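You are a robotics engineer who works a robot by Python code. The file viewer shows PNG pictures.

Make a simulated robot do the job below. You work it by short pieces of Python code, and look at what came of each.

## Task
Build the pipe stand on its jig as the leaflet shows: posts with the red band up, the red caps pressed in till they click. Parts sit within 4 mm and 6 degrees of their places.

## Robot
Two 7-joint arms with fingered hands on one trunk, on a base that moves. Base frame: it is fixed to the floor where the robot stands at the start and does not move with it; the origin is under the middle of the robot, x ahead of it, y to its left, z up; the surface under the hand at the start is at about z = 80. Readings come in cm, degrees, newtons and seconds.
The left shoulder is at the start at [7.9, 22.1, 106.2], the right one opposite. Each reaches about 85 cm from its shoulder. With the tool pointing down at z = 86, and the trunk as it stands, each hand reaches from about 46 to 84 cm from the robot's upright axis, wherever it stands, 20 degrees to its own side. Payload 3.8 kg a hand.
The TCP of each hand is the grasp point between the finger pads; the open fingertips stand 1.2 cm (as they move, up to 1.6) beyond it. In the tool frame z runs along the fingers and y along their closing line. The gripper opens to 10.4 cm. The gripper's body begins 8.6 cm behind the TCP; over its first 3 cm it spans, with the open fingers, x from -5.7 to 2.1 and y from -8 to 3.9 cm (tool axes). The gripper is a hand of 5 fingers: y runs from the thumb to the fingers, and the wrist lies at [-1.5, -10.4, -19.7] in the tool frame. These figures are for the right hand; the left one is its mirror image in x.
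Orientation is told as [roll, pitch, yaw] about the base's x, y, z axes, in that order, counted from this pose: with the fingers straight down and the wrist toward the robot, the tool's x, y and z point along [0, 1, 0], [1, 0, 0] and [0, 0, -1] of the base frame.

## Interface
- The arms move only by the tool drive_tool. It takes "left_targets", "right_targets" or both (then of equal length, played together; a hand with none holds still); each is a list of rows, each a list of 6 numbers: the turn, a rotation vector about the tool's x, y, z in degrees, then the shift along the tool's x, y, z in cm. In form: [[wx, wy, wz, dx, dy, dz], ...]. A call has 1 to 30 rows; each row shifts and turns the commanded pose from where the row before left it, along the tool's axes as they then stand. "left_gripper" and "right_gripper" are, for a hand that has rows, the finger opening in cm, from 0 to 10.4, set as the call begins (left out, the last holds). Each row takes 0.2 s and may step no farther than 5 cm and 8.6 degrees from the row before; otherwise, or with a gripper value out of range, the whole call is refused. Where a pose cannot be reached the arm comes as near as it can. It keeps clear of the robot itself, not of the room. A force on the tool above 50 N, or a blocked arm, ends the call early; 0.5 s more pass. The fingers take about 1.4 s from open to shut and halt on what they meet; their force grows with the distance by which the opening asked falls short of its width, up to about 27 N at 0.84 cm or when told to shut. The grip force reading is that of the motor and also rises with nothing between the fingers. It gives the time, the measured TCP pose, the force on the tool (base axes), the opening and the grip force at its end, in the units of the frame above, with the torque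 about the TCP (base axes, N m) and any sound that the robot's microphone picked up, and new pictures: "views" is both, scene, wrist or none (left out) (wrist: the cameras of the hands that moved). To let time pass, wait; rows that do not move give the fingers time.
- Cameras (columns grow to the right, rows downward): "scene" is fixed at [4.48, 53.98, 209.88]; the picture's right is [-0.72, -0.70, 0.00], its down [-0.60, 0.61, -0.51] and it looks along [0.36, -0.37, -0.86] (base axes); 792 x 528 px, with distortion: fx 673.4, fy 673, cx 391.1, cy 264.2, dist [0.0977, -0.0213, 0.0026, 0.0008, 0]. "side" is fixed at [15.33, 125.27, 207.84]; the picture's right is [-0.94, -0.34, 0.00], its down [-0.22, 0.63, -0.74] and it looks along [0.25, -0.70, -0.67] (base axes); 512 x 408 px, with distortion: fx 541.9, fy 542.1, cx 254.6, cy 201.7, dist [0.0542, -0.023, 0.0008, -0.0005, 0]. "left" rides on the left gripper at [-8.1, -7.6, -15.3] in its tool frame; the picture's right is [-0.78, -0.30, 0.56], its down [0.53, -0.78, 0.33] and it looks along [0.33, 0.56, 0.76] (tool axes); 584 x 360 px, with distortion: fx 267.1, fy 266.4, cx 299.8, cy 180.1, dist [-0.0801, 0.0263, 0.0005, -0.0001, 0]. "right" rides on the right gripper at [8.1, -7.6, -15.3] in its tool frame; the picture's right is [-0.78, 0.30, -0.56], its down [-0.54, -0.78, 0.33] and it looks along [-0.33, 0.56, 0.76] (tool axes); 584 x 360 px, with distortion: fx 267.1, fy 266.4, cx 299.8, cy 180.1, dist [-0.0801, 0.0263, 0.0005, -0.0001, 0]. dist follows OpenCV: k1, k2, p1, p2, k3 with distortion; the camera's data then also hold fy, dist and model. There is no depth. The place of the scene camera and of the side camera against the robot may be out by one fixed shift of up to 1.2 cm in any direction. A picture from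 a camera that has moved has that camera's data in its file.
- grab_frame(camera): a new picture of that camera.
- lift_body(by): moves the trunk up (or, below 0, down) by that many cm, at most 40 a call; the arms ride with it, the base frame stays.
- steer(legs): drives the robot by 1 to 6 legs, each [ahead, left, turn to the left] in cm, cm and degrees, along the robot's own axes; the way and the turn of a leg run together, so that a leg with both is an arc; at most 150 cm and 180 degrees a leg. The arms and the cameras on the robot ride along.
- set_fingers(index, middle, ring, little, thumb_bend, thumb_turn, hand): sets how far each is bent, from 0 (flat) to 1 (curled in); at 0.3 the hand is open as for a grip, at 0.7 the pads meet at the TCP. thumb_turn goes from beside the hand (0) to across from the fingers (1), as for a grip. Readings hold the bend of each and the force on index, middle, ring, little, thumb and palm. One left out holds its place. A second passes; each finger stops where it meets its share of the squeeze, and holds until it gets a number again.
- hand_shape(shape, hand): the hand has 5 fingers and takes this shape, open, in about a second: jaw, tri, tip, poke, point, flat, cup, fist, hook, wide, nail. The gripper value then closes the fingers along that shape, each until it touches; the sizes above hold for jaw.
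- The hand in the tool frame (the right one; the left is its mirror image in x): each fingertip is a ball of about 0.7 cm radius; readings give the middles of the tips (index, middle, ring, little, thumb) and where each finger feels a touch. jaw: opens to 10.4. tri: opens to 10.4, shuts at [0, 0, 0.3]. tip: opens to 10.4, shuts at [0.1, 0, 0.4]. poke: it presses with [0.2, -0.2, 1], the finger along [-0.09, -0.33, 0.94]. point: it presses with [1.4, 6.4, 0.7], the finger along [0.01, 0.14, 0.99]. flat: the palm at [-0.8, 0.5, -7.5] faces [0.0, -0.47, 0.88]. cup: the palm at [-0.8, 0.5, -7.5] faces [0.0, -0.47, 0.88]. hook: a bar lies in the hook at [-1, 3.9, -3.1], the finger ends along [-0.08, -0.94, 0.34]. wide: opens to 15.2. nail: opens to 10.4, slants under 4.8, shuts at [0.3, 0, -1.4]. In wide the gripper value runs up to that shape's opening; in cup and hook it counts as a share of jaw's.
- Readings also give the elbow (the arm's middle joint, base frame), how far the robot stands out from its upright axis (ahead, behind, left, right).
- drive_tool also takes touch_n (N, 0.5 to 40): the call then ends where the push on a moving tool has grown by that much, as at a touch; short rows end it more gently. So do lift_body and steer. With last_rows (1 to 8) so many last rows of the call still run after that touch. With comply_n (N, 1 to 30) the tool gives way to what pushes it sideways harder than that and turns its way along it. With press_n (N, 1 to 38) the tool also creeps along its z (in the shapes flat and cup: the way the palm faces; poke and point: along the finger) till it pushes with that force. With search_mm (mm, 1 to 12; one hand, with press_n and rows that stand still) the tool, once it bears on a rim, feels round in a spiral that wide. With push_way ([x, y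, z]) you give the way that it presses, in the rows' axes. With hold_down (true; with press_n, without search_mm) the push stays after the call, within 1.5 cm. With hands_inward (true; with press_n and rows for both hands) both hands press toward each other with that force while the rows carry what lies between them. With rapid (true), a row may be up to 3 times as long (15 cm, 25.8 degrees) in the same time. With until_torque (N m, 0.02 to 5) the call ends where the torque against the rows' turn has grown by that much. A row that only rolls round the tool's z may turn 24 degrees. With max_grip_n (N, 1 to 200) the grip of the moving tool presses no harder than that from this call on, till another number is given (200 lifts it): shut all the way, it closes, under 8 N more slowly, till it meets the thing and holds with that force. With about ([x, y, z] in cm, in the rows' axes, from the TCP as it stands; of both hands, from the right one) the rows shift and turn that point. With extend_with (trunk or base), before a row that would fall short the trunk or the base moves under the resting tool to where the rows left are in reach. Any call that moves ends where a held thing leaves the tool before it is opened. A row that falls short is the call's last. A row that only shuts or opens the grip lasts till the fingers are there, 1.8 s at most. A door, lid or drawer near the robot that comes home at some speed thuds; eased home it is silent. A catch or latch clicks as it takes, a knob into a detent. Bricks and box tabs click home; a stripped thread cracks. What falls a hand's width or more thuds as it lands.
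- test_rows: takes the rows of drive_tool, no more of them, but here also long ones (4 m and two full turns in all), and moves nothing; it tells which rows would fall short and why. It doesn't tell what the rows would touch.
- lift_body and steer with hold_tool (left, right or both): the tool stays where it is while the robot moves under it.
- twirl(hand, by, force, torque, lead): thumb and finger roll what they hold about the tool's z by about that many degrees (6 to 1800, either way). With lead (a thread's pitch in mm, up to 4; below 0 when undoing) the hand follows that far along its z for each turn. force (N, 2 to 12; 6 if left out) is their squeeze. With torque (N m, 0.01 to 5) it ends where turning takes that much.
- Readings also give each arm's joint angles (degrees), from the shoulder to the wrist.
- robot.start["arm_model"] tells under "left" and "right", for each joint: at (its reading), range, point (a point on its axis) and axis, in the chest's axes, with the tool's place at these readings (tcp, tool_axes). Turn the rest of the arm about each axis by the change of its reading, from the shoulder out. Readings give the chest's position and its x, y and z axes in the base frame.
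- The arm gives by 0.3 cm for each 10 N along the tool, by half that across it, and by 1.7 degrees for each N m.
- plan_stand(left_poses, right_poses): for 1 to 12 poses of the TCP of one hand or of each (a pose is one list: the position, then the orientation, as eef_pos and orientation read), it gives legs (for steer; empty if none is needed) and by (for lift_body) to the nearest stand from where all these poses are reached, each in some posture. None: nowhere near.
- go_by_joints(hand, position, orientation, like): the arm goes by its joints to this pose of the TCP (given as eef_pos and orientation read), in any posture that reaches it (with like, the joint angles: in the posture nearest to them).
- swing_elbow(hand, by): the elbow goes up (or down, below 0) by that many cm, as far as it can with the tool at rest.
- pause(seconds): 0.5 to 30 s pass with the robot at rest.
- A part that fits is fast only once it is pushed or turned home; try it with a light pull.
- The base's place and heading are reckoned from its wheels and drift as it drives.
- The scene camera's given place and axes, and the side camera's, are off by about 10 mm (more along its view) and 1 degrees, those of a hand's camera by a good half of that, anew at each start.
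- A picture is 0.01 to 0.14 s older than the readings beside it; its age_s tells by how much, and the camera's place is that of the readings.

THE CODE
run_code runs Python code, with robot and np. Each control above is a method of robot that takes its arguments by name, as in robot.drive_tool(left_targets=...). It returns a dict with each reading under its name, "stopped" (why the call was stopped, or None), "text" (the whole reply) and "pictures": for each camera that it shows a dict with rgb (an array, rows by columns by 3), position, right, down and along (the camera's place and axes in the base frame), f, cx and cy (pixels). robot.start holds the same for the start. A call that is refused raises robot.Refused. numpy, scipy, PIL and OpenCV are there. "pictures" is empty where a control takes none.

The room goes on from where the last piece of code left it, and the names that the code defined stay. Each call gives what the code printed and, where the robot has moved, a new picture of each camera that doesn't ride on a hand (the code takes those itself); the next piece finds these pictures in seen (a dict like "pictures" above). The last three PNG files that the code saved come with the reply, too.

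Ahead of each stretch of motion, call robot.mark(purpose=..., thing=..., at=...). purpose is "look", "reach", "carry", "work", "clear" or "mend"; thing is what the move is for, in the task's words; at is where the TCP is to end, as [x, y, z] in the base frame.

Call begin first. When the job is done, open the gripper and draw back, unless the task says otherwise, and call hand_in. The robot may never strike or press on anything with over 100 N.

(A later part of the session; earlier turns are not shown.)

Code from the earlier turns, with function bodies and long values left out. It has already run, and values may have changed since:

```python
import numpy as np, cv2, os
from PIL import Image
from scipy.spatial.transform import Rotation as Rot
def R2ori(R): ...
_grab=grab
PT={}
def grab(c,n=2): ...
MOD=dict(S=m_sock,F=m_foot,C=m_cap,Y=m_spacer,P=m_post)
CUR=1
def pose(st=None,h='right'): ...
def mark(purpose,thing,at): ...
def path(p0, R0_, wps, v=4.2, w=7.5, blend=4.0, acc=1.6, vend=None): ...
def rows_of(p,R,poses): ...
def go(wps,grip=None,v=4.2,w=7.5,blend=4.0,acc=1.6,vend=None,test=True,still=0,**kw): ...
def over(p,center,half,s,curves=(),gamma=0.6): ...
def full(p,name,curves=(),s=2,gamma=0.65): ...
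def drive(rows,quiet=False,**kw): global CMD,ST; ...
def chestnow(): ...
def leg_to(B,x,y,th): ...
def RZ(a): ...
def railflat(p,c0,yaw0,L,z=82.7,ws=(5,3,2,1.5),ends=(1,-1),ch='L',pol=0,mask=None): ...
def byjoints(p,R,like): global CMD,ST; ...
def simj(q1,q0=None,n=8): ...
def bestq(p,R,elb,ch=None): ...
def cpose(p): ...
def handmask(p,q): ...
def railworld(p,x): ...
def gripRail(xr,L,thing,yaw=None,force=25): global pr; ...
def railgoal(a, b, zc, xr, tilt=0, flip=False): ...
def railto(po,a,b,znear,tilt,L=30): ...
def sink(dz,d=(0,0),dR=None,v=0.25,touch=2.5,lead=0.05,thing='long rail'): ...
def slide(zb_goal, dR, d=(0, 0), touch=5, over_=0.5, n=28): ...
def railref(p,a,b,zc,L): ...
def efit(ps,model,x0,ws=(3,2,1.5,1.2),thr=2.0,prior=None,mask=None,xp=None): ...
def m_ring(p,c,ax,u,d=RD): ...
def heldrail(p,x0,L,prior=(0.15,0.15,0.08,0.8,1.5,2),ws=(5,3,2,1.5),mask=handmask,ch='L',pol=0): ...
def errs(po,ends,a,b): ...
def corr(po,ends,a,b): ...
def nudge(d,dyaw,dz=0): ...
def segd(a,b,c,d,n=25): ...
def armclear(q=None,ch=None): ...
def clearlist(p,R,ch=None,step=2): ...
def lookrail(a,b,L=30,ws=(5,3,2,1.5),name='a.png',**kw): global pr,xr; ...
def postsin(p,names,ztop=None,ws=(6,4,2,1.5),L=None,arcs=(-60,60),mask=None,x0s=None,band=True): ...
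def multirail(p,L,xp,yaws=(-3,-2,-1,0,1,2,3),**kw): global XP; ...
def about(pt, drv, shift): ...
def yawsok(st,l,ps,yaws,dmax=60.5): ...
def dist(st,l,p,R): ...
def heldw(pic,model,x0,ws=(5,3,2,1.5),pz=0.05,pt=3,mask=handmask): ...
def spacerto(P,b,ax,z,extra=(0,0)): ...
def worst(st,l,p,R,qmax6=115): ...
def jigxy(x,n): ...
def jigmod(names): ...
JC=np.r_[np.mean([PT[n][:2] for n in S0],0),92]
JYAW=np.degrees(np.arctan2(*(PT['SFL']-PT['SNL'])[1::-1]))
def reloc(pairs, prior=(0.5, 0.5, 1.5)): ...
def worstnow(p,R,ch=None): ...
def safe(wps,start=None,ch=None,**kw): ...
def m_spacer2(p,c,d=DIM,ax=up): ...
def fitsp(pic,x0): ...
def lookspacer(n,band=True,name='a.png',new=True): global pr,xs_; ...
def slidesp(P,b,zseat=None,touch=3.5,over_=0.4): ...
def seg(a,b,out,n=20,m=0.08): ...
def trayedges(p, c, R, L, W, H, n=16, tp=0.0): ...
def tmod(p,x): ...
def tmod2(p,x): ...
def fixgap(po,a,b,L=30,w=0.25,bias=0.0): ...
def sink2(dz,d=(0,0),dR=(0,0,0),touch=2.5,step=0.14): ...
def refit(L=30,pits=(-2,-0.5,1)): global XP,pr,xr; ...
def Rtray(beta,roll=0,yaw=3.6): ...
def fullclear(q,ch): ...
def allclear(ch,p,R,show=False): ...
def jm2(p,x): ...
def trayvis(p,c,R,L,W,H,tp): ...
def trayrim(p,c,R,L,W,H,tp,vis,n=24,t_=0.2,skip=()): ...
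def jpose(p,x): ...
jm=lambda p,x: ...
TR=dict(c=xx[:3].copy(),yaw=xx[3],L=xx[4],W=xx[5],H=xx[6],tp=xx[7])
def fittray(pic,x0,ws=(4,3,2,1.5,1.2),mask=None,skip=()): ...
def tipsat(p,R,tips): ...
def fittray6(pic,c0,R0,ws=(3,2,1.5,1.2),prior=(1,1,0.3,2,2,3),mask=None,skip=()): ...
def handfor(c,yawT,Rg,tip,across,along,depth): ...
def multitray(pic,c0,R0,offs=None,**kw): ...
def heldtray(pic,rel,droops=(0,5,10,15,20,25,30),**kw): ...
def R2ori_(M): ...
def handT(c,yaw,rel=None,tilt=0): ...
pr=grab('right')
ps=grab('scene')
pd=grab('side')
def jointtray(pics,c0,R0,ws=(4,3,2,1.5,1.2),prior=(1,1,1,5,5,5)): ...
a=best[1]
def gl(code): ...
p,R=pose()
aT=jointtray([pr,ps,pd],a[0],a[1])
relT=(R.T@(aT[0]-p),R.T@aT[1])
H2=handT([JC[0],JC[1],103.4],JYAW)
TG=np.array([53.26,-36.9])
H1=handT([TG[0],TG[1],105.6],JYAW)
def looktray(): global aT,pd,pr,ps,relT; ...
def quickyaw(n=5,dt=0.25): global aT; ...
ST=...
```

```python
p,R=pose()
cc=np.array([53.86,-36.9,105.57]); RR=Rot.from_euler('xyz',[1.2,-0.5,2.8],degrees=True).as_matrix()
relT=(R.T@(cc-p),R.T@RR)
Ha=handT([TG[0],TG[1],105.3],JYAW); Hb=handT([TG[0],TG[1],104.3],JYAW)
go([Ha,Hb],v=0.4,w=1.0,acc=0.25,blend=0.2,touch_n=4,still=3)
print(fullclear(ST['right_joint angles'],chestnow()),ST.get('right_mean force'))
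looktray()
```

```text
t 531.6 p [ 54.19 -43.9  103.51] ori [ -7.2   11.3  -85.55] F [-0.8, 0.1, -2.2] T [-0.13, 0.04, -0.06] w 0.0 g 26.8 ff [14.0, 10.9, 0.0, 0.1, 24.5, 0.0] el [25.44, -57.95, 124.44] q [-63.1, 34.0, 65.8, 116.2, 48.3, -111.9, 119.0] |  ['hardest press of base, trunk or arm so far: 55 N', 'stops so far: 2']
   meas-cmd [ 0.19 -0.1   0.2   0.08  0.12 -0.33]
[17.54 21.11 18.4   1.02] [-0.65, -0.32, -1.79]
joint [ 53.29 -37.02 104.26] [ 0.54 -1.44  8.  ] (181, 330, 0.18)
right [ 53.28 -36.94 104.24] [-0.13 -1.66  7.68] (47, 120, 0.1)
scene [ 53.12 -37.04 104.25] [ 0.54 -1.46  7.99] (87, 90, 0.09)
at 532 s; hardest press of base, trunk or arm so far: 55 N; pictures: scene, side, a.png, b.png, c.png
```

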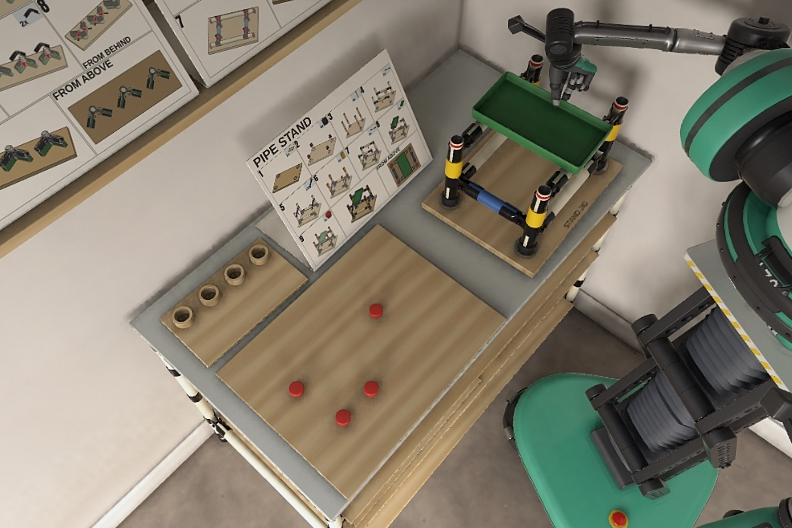

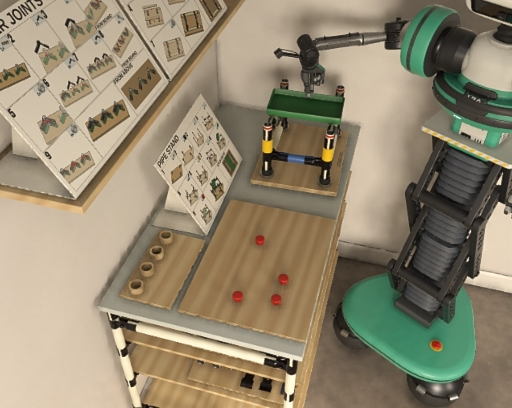

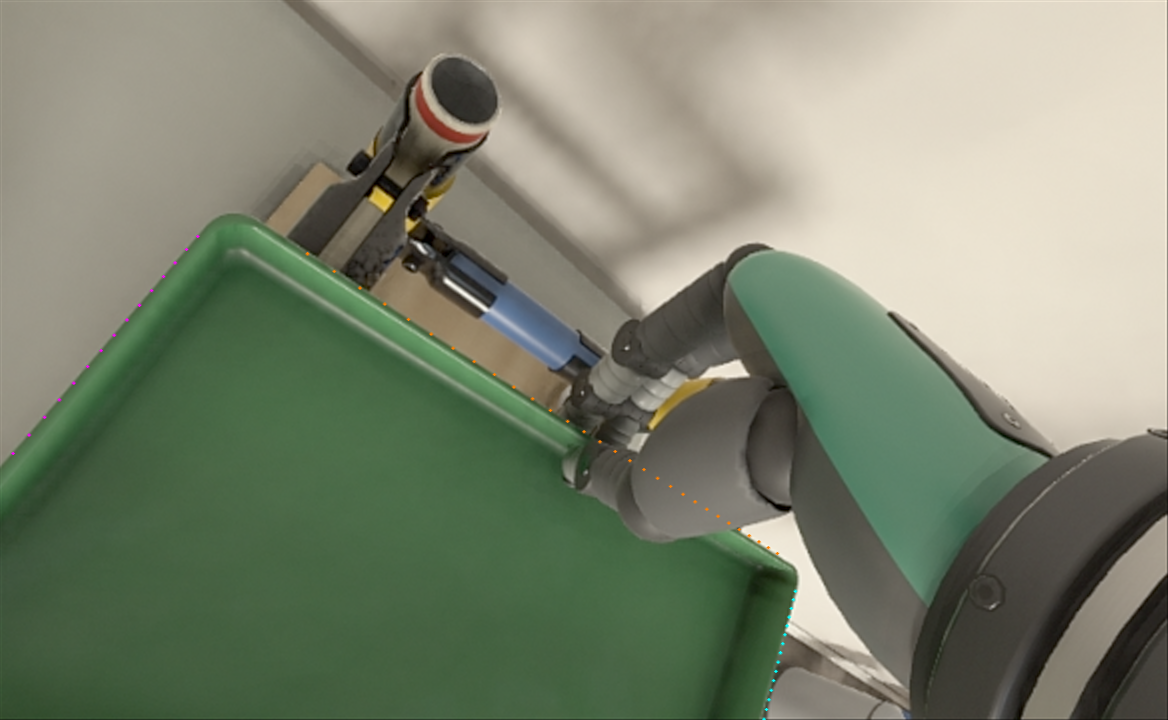

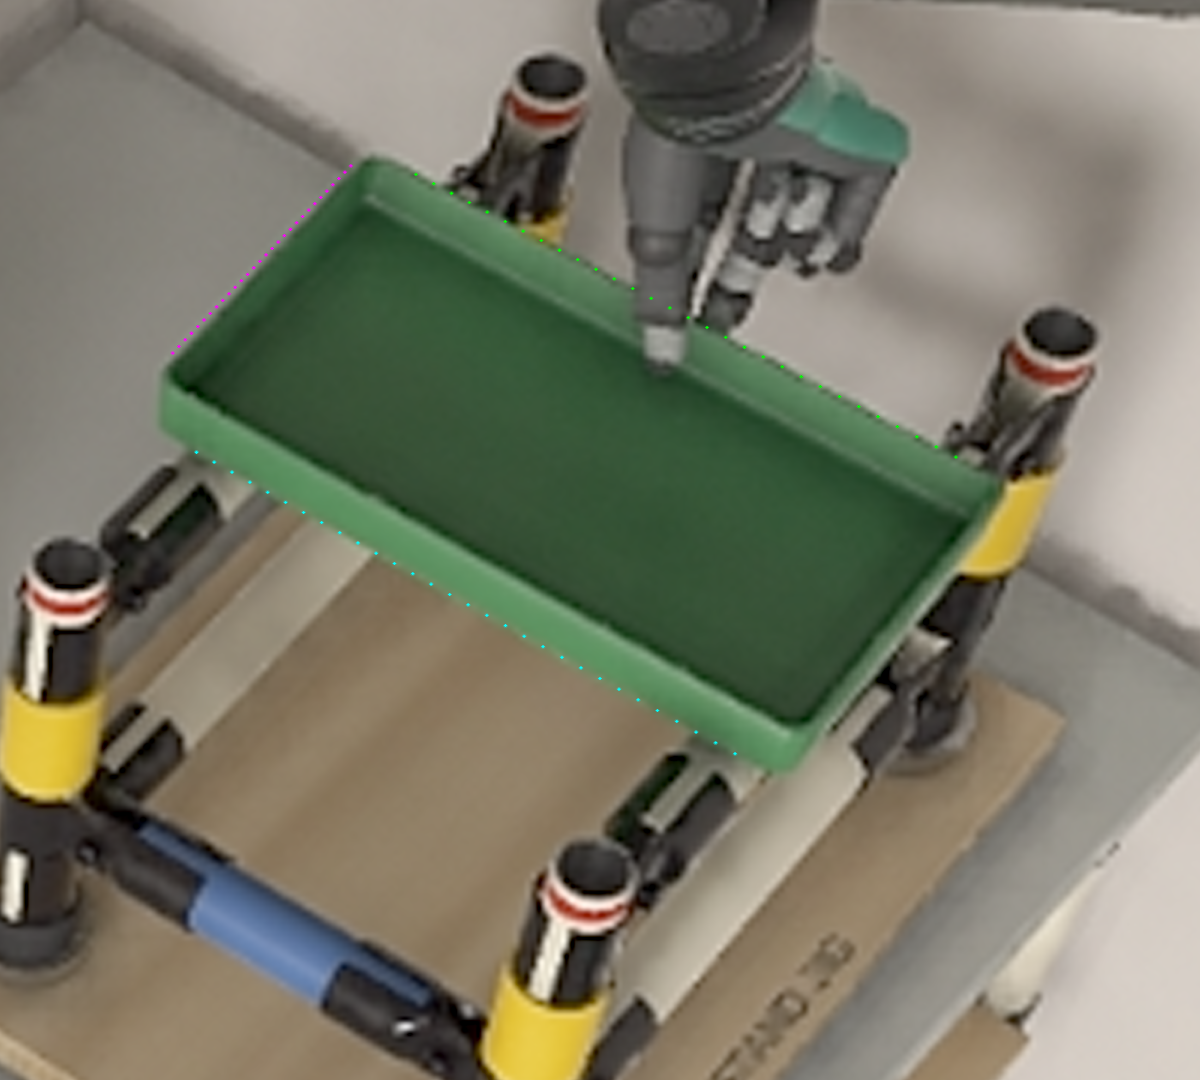

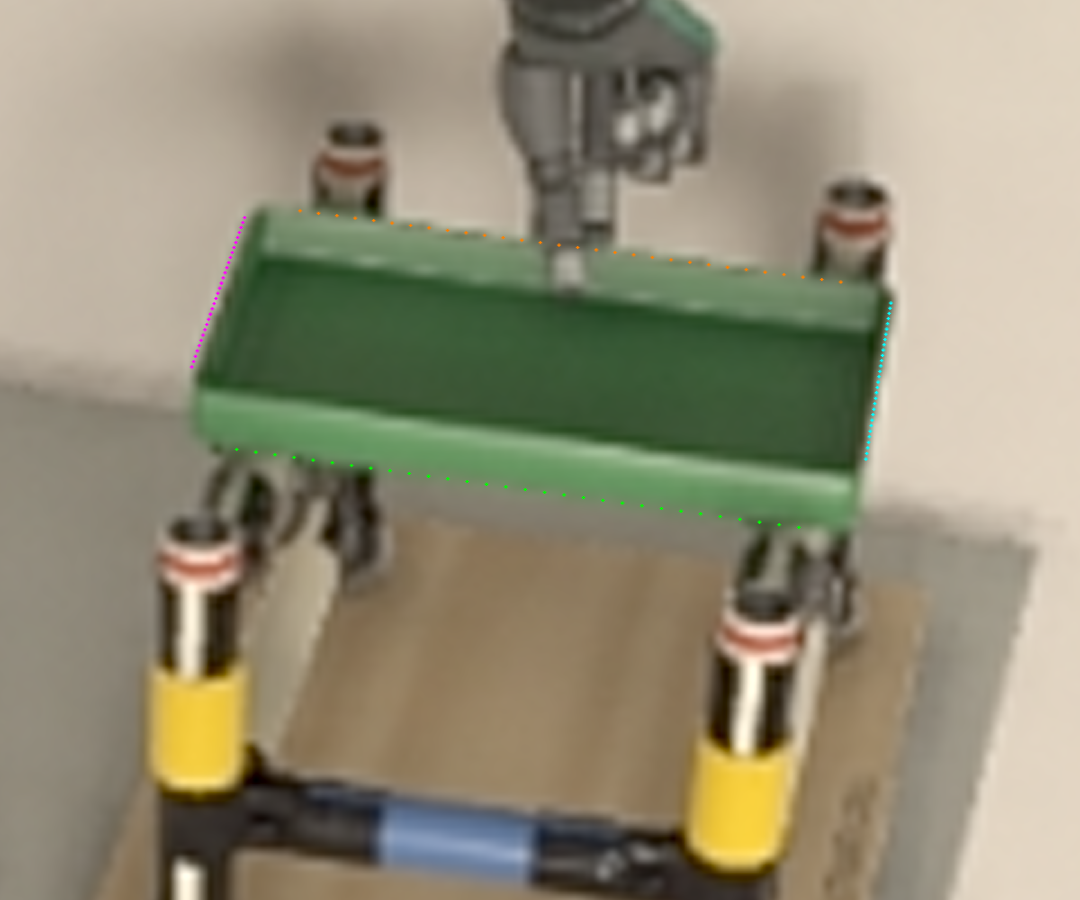

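```python
p,R=pose()
mark('carry','green tray',p+[0,0.1,-0.7])
Q=Rot.from_rotvec([0,0.8,-0.6],degrees=True).as_matrix()@R
drive(rows_of(p,R,[(p+[0,0.08,-0.25],Q),(p+[0,0.1,-0.45],Q),(p+[0,0.1,-0.65],Q),(p+[0,0.1,-0.8],Q),(p+[0,0.1,-0.95],Q)])+[[0]*6]*2,touch_n=3)
print(ST.get('right_mean force'))
looktray()
```

```text
t 533.1 p [ 54.1  -43.71 103.06] ori [ -7.8   11.3  -85.75] F [0.9, 0.4, -0.9] T [-0.11, 0.03, -0.06] w 0.0 g 27.4 ff [13.3, 10.7, 0.0, 0.1, 23.9, 0.0] el [25.85, -57.87, 124.4] q [-62.6, 34.6, 64.7, 115.3, 48.2, -111.9, 119.2] | stopped in row 5 (right hand): the force on the tool changed by as much as was asked; the  ['hardest press of base, trunk or arm so far: 55 N', 'stops so far: 2']
None
joint [ 53.06 -36.96 103.9 ] [ 1.97 -0.83  7.99] (207, 330, 0.11)
right [ 53.07 -36.84 103.85] [ 1.64 -0.96  7.34] (43, 120, 0.09)
scene [ 53.07 -36.96 103.91] [ 1.8  -0.61  7.8 ] (87, 90, 0.05)
at 533 s; hardest press of base, trunk or arm so far: 55 N; pictures: scene, side, a.png, b.png, c.png
```

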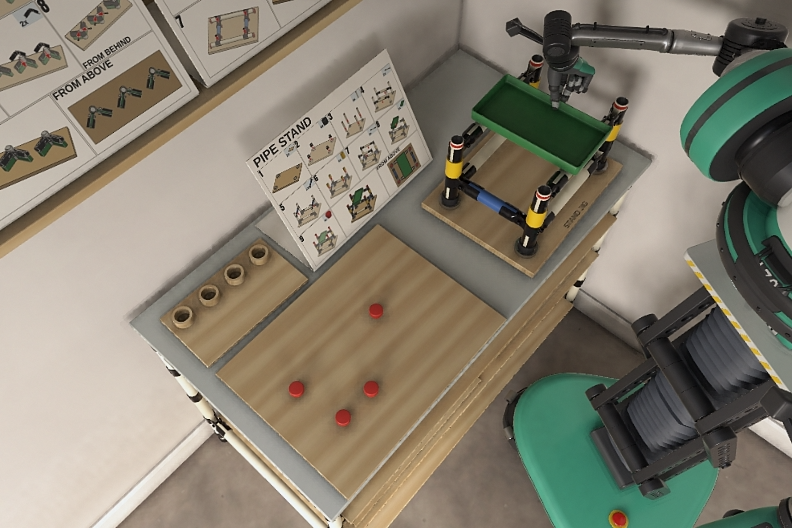

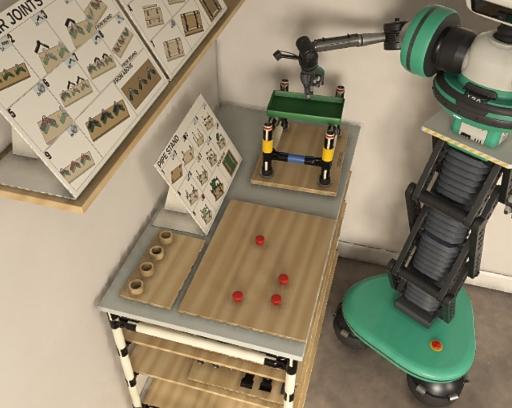

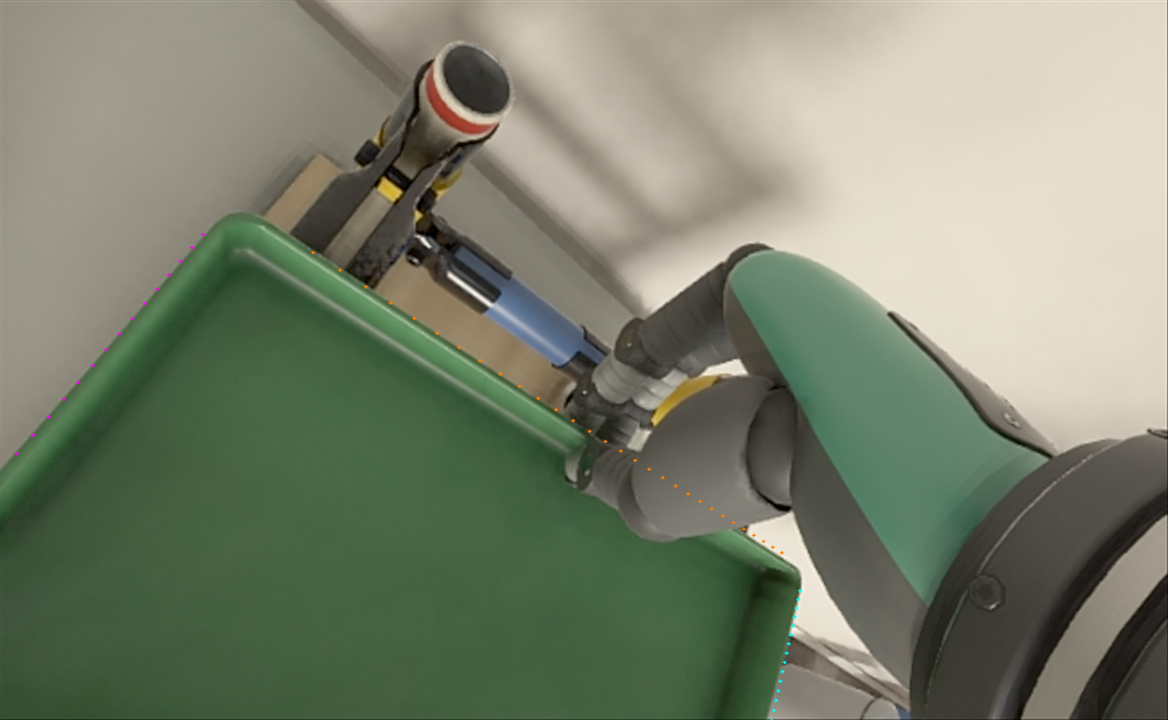

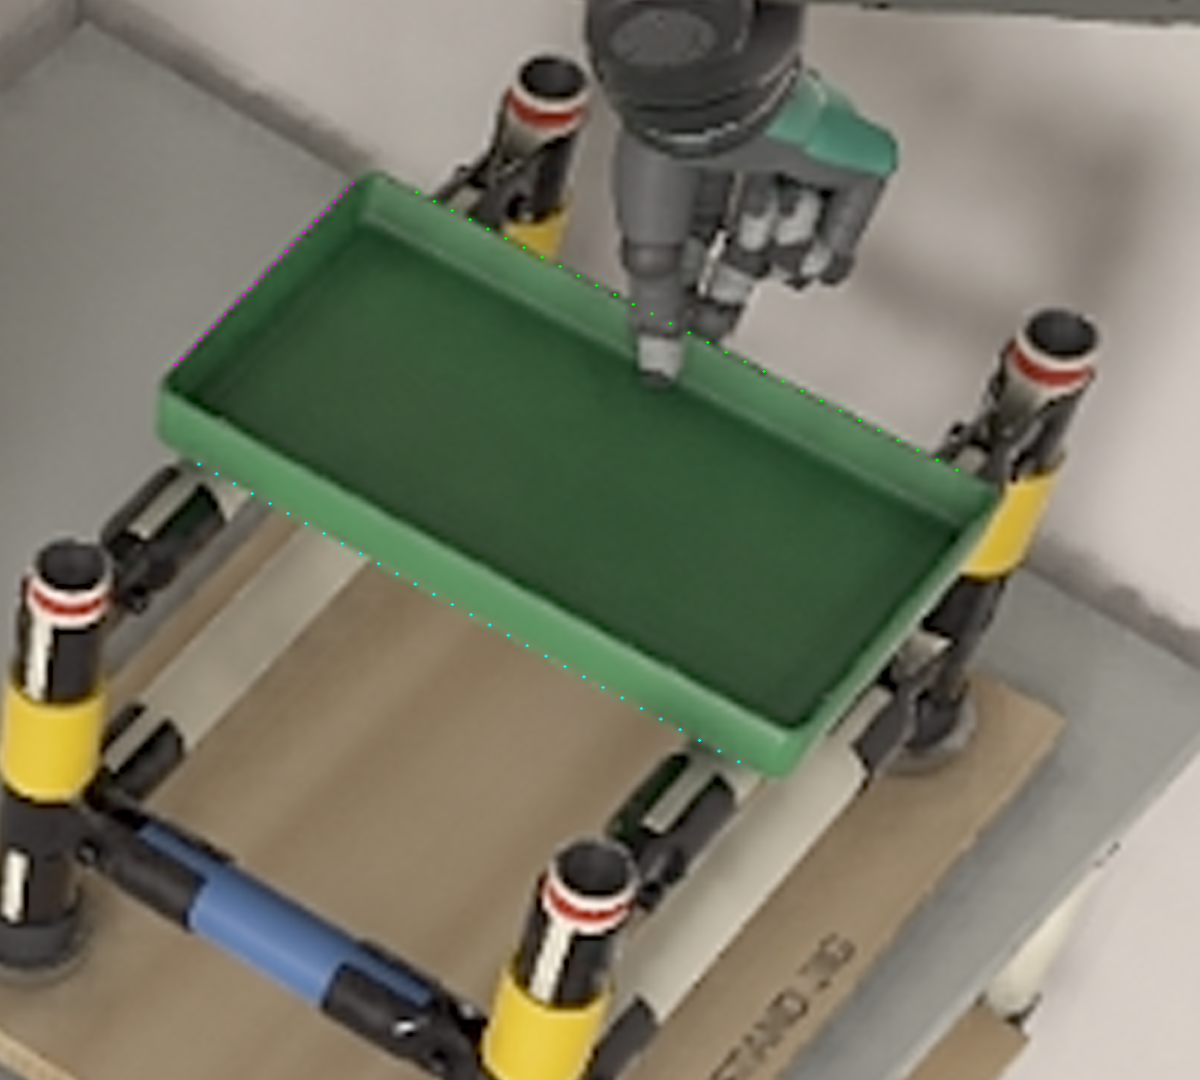

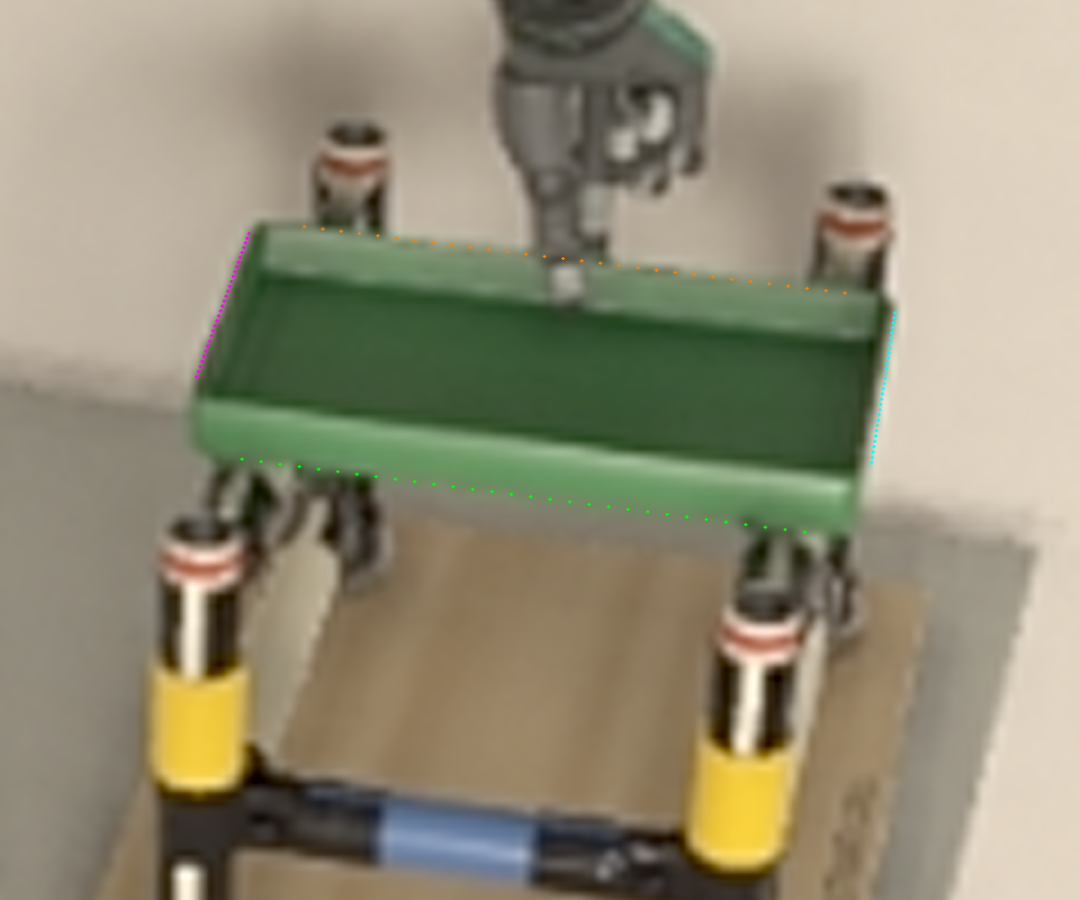

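```python
p,R=pose()
Q=RZ(-0.6)@R
drive(rows_of(p,R,[(p+[0.15,0,0],Q)]),quiet=True)
mark('clear','green tray',p+[0,0,6])
drive([[0]*6]*2,right_gripper=2.2)
p,R=pose()
go([(p+[0,0.1,2.5],None),(p+[0.5,1.5,6],None)],v=1.6,w=2,acc=0.6,blend=1)
print(fullclear(ST['right_joint angles'],chestnow()))
pr=grab('right'); ps=grab('scene'); pd=grab('side')
aT=jointtray([pr,ps,pd],np.array([53.2,-36.9,103.7]),RZ(7)); print('joint',aT[0],R2ori_(aT[1]),efit.q)
for pic in (pr,ps):
    b=jointtray([pic],aT[0],aT[1],ws=(2,1.5,1.2),prior=(1,1,0.1,0.5,0.5,2)); print(pic['cam'],b[0],R2ori_(b[1]),efit.q)
_=postsin(ps,['SFL','SFR','SNL','SNR'],ws=(1.5,1.2),L=(0,0)); _=postsin(pr,['SFR'],L=(0,0))
full(pr,'a.png',aT[2][0])
Image.fromarray(over(ps,(545,135),(100,90),6,aT[2][1],0.7)).save('b.png')
Image.fromarray(over(pd,(305,115),(60,50),9,aT[2][2],0.7)).save('c.png')
```

```text
t 535.3 p [ 54.23 -43.68 102.9 ] ori [ -8.    11.3  -86.45] F [0.6, -0.2, 0.2] T [0.01, 0.0, -0.01] w 2.11 g 0.1 ff [0.1, 0.0, 0.0, 0.0, 0.1, 0.1] el [26.15, -57.52, 124.48] q [-62.1, 34.9, 64.6, 114.7, 48.3, -112.2, 119.6] |  ['hardest press of base, trunk or arm so far: 55 N', 'stops so far: 2']
   meas-cmd [-0.02  0.04 -0.16 -0.    0.2  -0.06]
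right hand would fall short: row 4, 5, 6 (row 4: joint 1, 6 at its end (1 is at the shoulder); short by 0.8 cm and 0.0 degrees; another posture of the arm reaches the last pose; with extend_with the robot looks for a place from which the rows are in reach)
right fingertips at the last pose, as now bent (base frame): [[53.9, -46.1, 108.1], [52.2, -46.2, 108.4], [51.3, -44.9, 114.9], [50.3, -45.0, 115.7], [53.0, -42.5, 109.1]]
Traceback (most recent call last):
  File "code232", line 7, in <module>
    go([(p+[0,0.1,2.5],None),(p+[0.5,1.5,6],None)],v=1.6,w=2,acc=0.6,blend=1)
    ~~^^^^^^^^^^^^^^^^^^^^^^^^^^^^^^^^^^^^^^^^^^^^^^^^^^^^^^^^^^^^^^^^^^^^^^^
  File "code18", line 55, in go
    if 'short' in t.split('\n')[0] and 'would fall short' in t: print(t); raise RuntimeError('short')
                                                                          ^^^^^^^^^^^^^^^^^^^^^^^^^^^
RuntimeError: short
at 535 s; hardest press of base, trunk or arm so far: 55 N; pictures: scene, side
```

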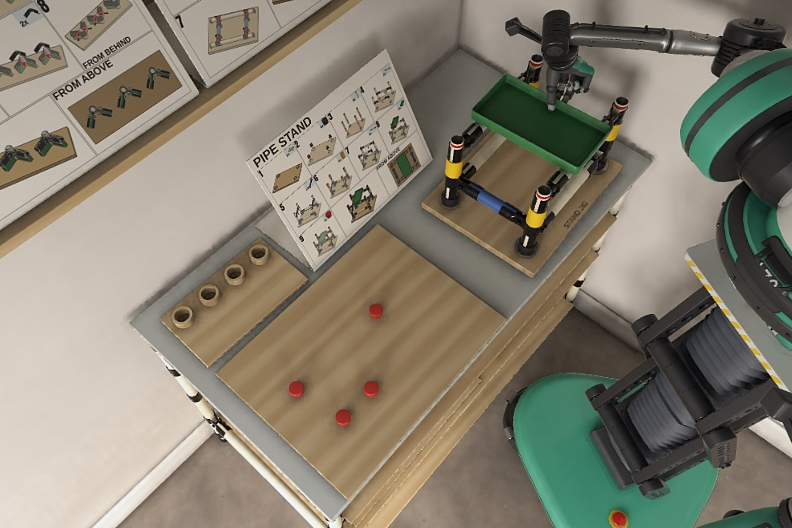

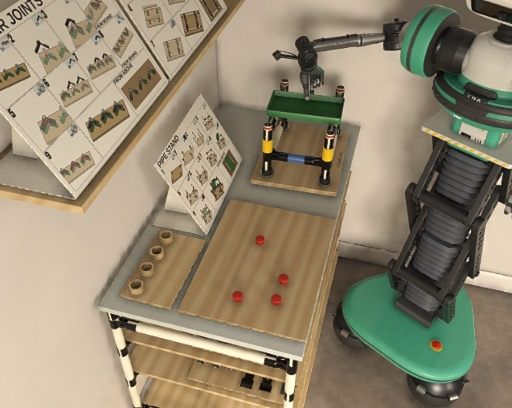

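```python
pr=grab('right'); ps=grab('scene',4); pd=grab('side',4)
aT=jointtray([pr,ps,pd],np.array([53.2,-36.9,103.7]),RZ(7)); print('joint',aT[0],R2ori_(aT[1]),efit.q)
for pic in (pr,ps):
    b=jointtray([pic],aT[0],aT[1],ws=(2,1.5,1.2),prior=(1,1,0.1,0.5,0.5,2)); print(pic['cam'],b[0],R2ori_(b[1]),efit.q)
_=postsin(ps,['SFL','SFR','SNL','SNR'],ws=(1.5,1.2),L=(0,0)); _=postsin(pr,['SFR'],L=(0,0))
full(pr,'a.png',aT[2][0])
Image.fromarray(over(ps,(545,135),(100,90),6,aT[2][1],0.7)).save('b.png')
Image.fromarray(over(pd,(305,115),(60,50),9,aT[2][2],0.7)).save('c.png')
```

```text
joint [ 53.16 -36.89 103.99] [ 1.84 -0.09  7.65] (243, 330, 0.15)
right [ 53.16 -36.83 103.98] [ 1.27 -0.31  7.39] (47, 120, 0.1)
scene [ 53.09 -36.93 103.99] [ 1.75 -0.25  7.65] (87, 90, 0.01)
 post SFL [ 61.89 -20.82] off [-0.04  0.03] tilt [ 0.1  -0.17] (22, 36, 0.39)
 post SFR [ 65.29 -50.67] off [-0.07 -0.  ] tilt [ 0.06 -0.16] (22, 36, 0.39)
 post SNL [ 41.09 -23.17] off [0.01 0.08] tilt [ 0.1  -0.24] (28, 36, 0.23)
 post SNR [ 44.47 -53.04] off [-0.03  0.04] tilt [ 0.05 -0.21] (18, 36, 0.3)
 post SFR [ 65.32 -50.49] off [-0.04  0.18] tilt [0.07 0.28] (34, 36, 0.11)
at 535 s; hardest press of base, trunk or arm so far: 55 N; pictures: a.png, b.png, c.png
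```

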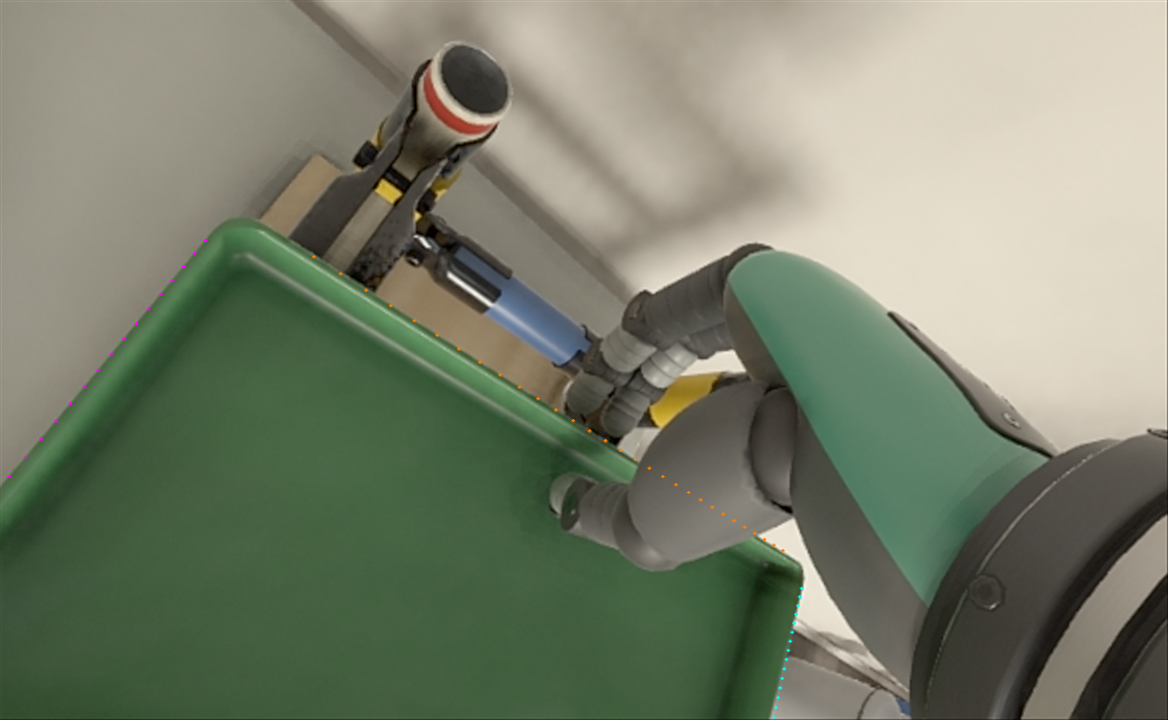

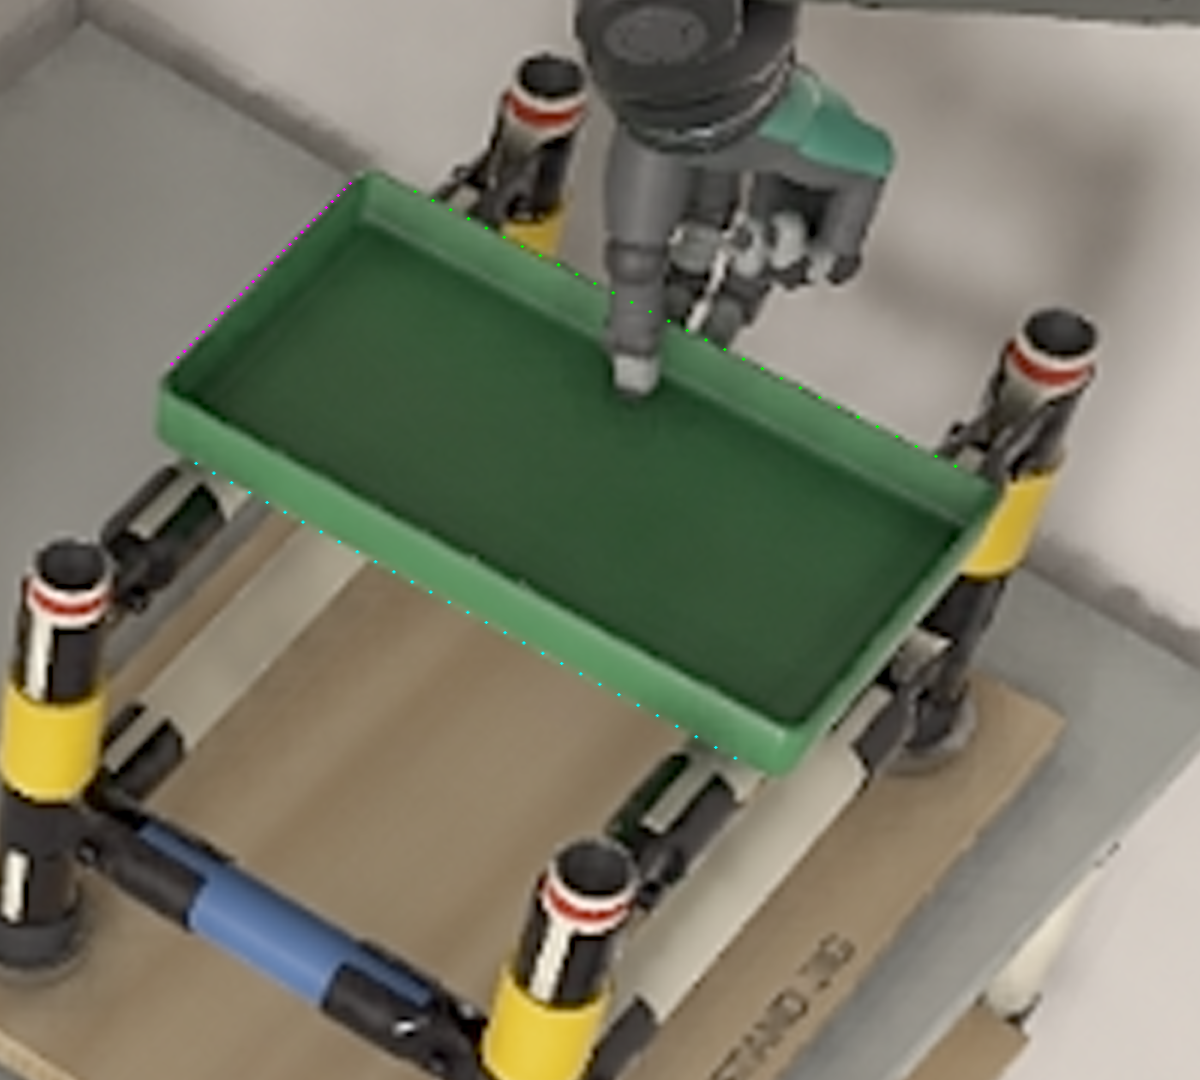

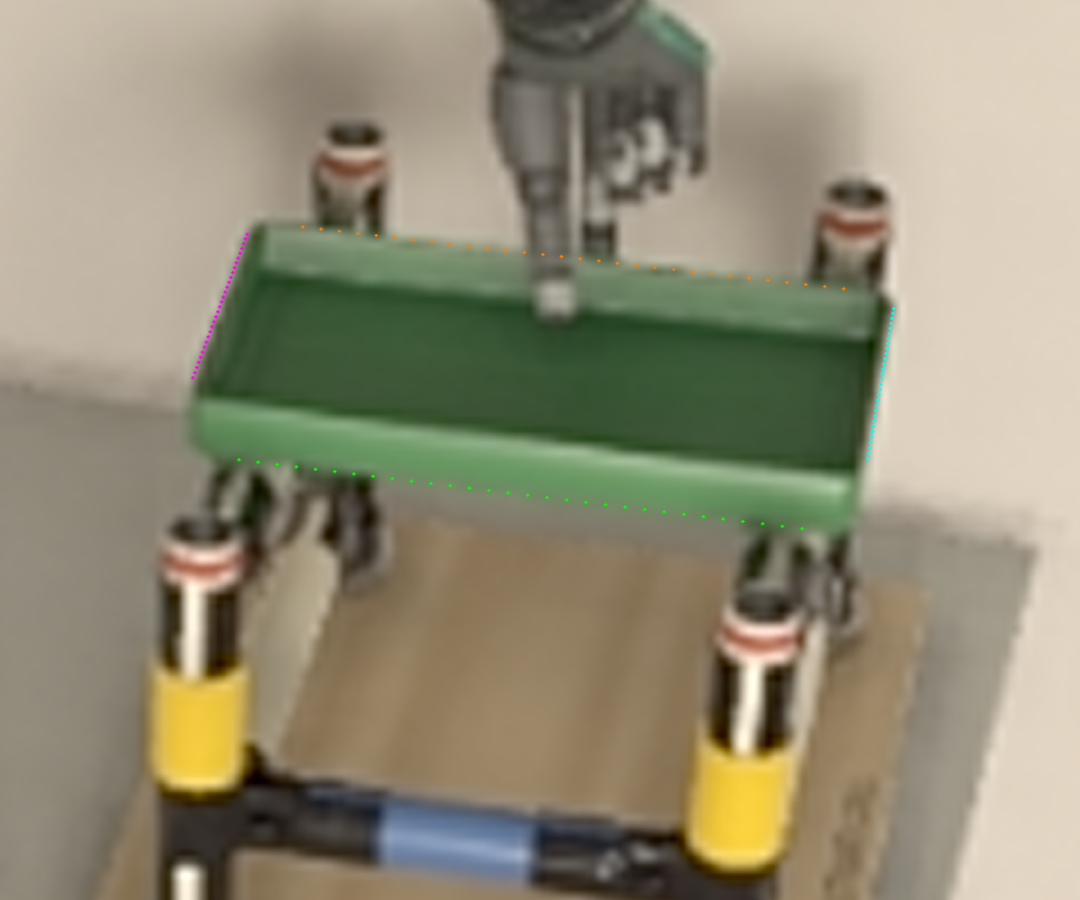

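```python
def trayfull(p,x,extra=True):
    c=x[:3]; RR=Rot.from_euler('xyz',x[3:6],degrees=True).as_matrix(); Hh,tt,Ww,Ll=x[6:10]
    vis=VISF[p['cam']]
    m=trayrim(p,c,RR,Ll,Ww,Hh,0.2,vis,n=30)
    u_,v_,w_=RR.T
    if p['cam']!='right':
        e=c+v_*(Ww/2-tt); m.append((seg(e-u_*11,e+u_*11,v_,30),'L',1))
    return m
VISF={p_['cam']:trayvis(p_,aT[0],aT[1],26,13.7,2.84,0.2) for p_ in (pr,ps,pd)}
x0=np.r_[aT[0],R2ori_(aT[1]),2.7,0.3,13.7,26.0]
for pri in ([1,1,1,3,3,3,1,0.02,0.05,0.05],[1,1,1,3,3,3,1,0.1,0.3,0.3]):
    x=efit([pr,ps,pd],trayfull,x0,ws=(2,1.5,1.2),prior=pri); print(x,efit.q)
x0[3:5]=0
x=efit([pr,ps,pd],trayfull,x0,ws=(2,1.5,1.2),prior=[1,1,1,0.01,0.01,3,1,0.1,0.3,0.3]); print(x,efit.q)
Image.fromarray(over(ps,(545,135),(80,70),8,[],0.6)).save('b.png')
Image.fromarray(over(pd,(305,115),(48,36),14,[],0.6)).save('c.png')
```

```text
[ 53.2  -36.79 103.82  -0.34   0.13   7.25   2.37   0.29  13.74  26.02] (310, 390, 0.1)
[ 53.2  -36.79 103.84  -0.1    0.1    7.28   2.41   0.25  13.74  26.02] (311, 390, 0.1)
[ 53.18 -36.79 103.86  -0.     0.     7.33   2.43   0.23  13.75  26.03] (311, 390, 0.1)
at 535 s; hardest press of base, trunk or arm so far: 55 N; pictures: b.png, c.png
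```

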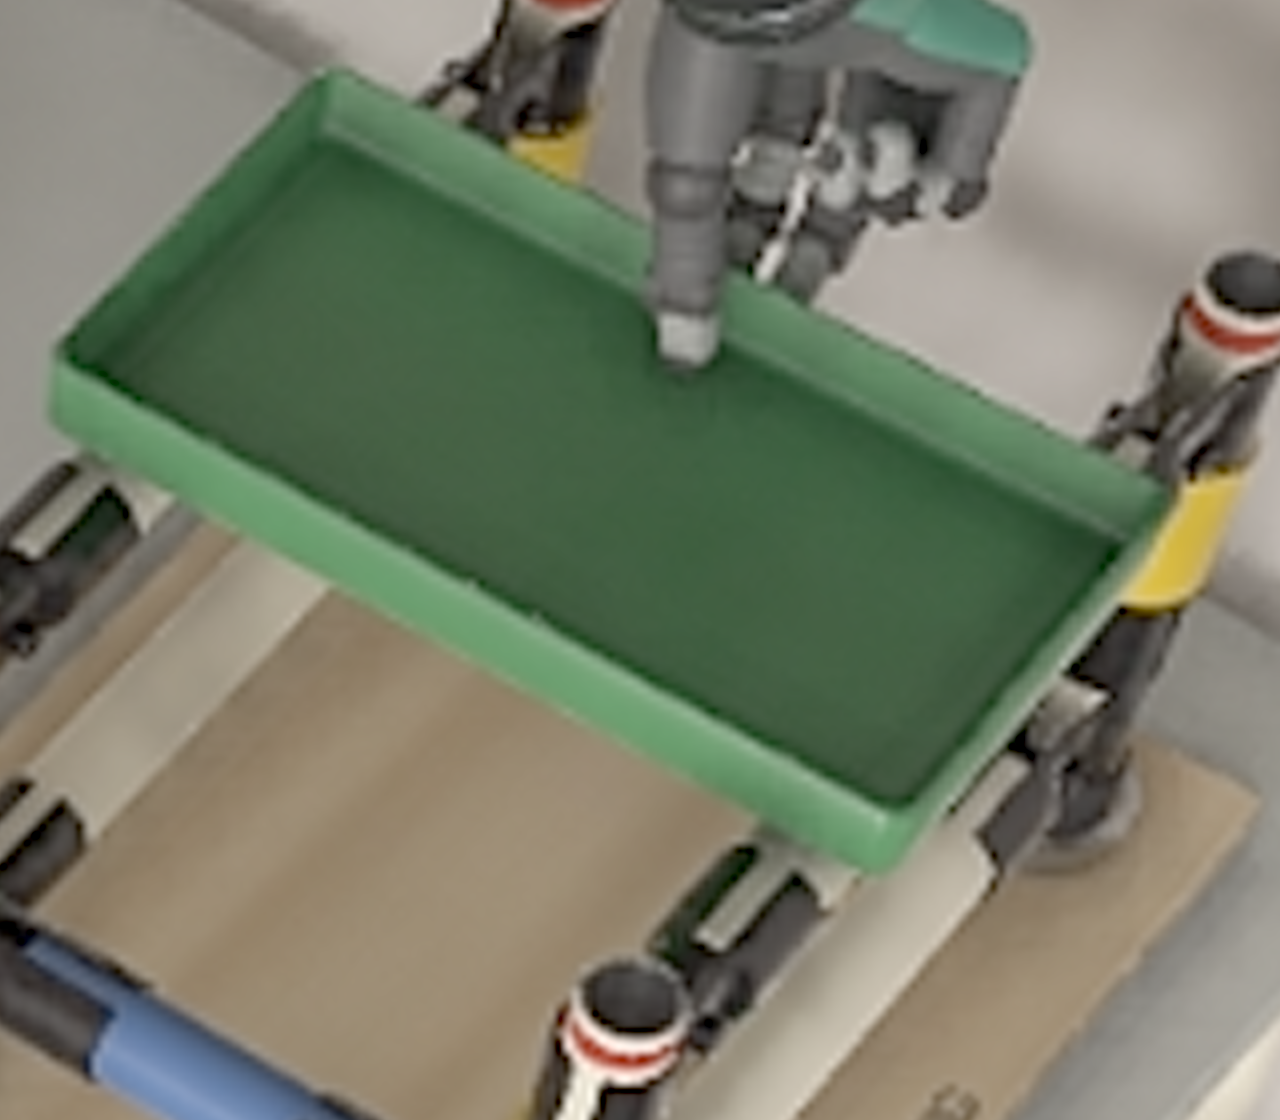

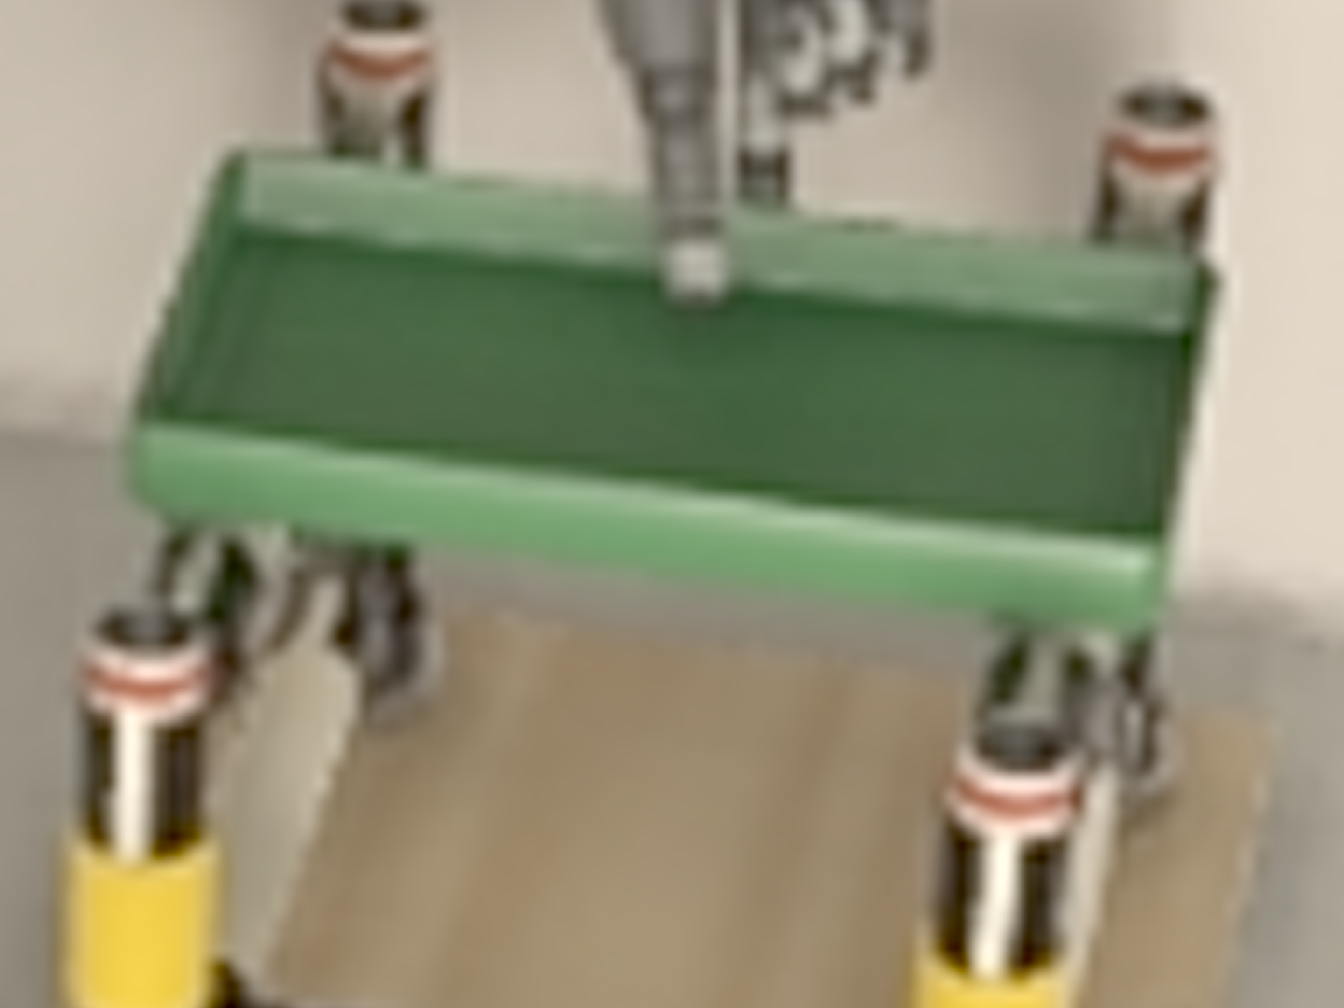

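```python
TR['H']=2.42; TRAY0=x.copy()
print({n:PT[n] for n in ('C1','C2','C3','C4')}, MOD['C1'] if 'C1' in MOD else MOD.keys())
```

```text
{'C1': array([51.92, 34.85, 82.78]), 'C2': array([41.14, 32.2 , 82.78]), 'C3': array([41.33, 24.25, 82.78]), 'C4': array([53.29, 11.68, 82.78])} dict_keys(['S', 'F', 'C', 'Y', 'P'])
at 535 s; hardest press of base, trunk or arm so far: 55 N; pictures: none, as the robot has not moved
```

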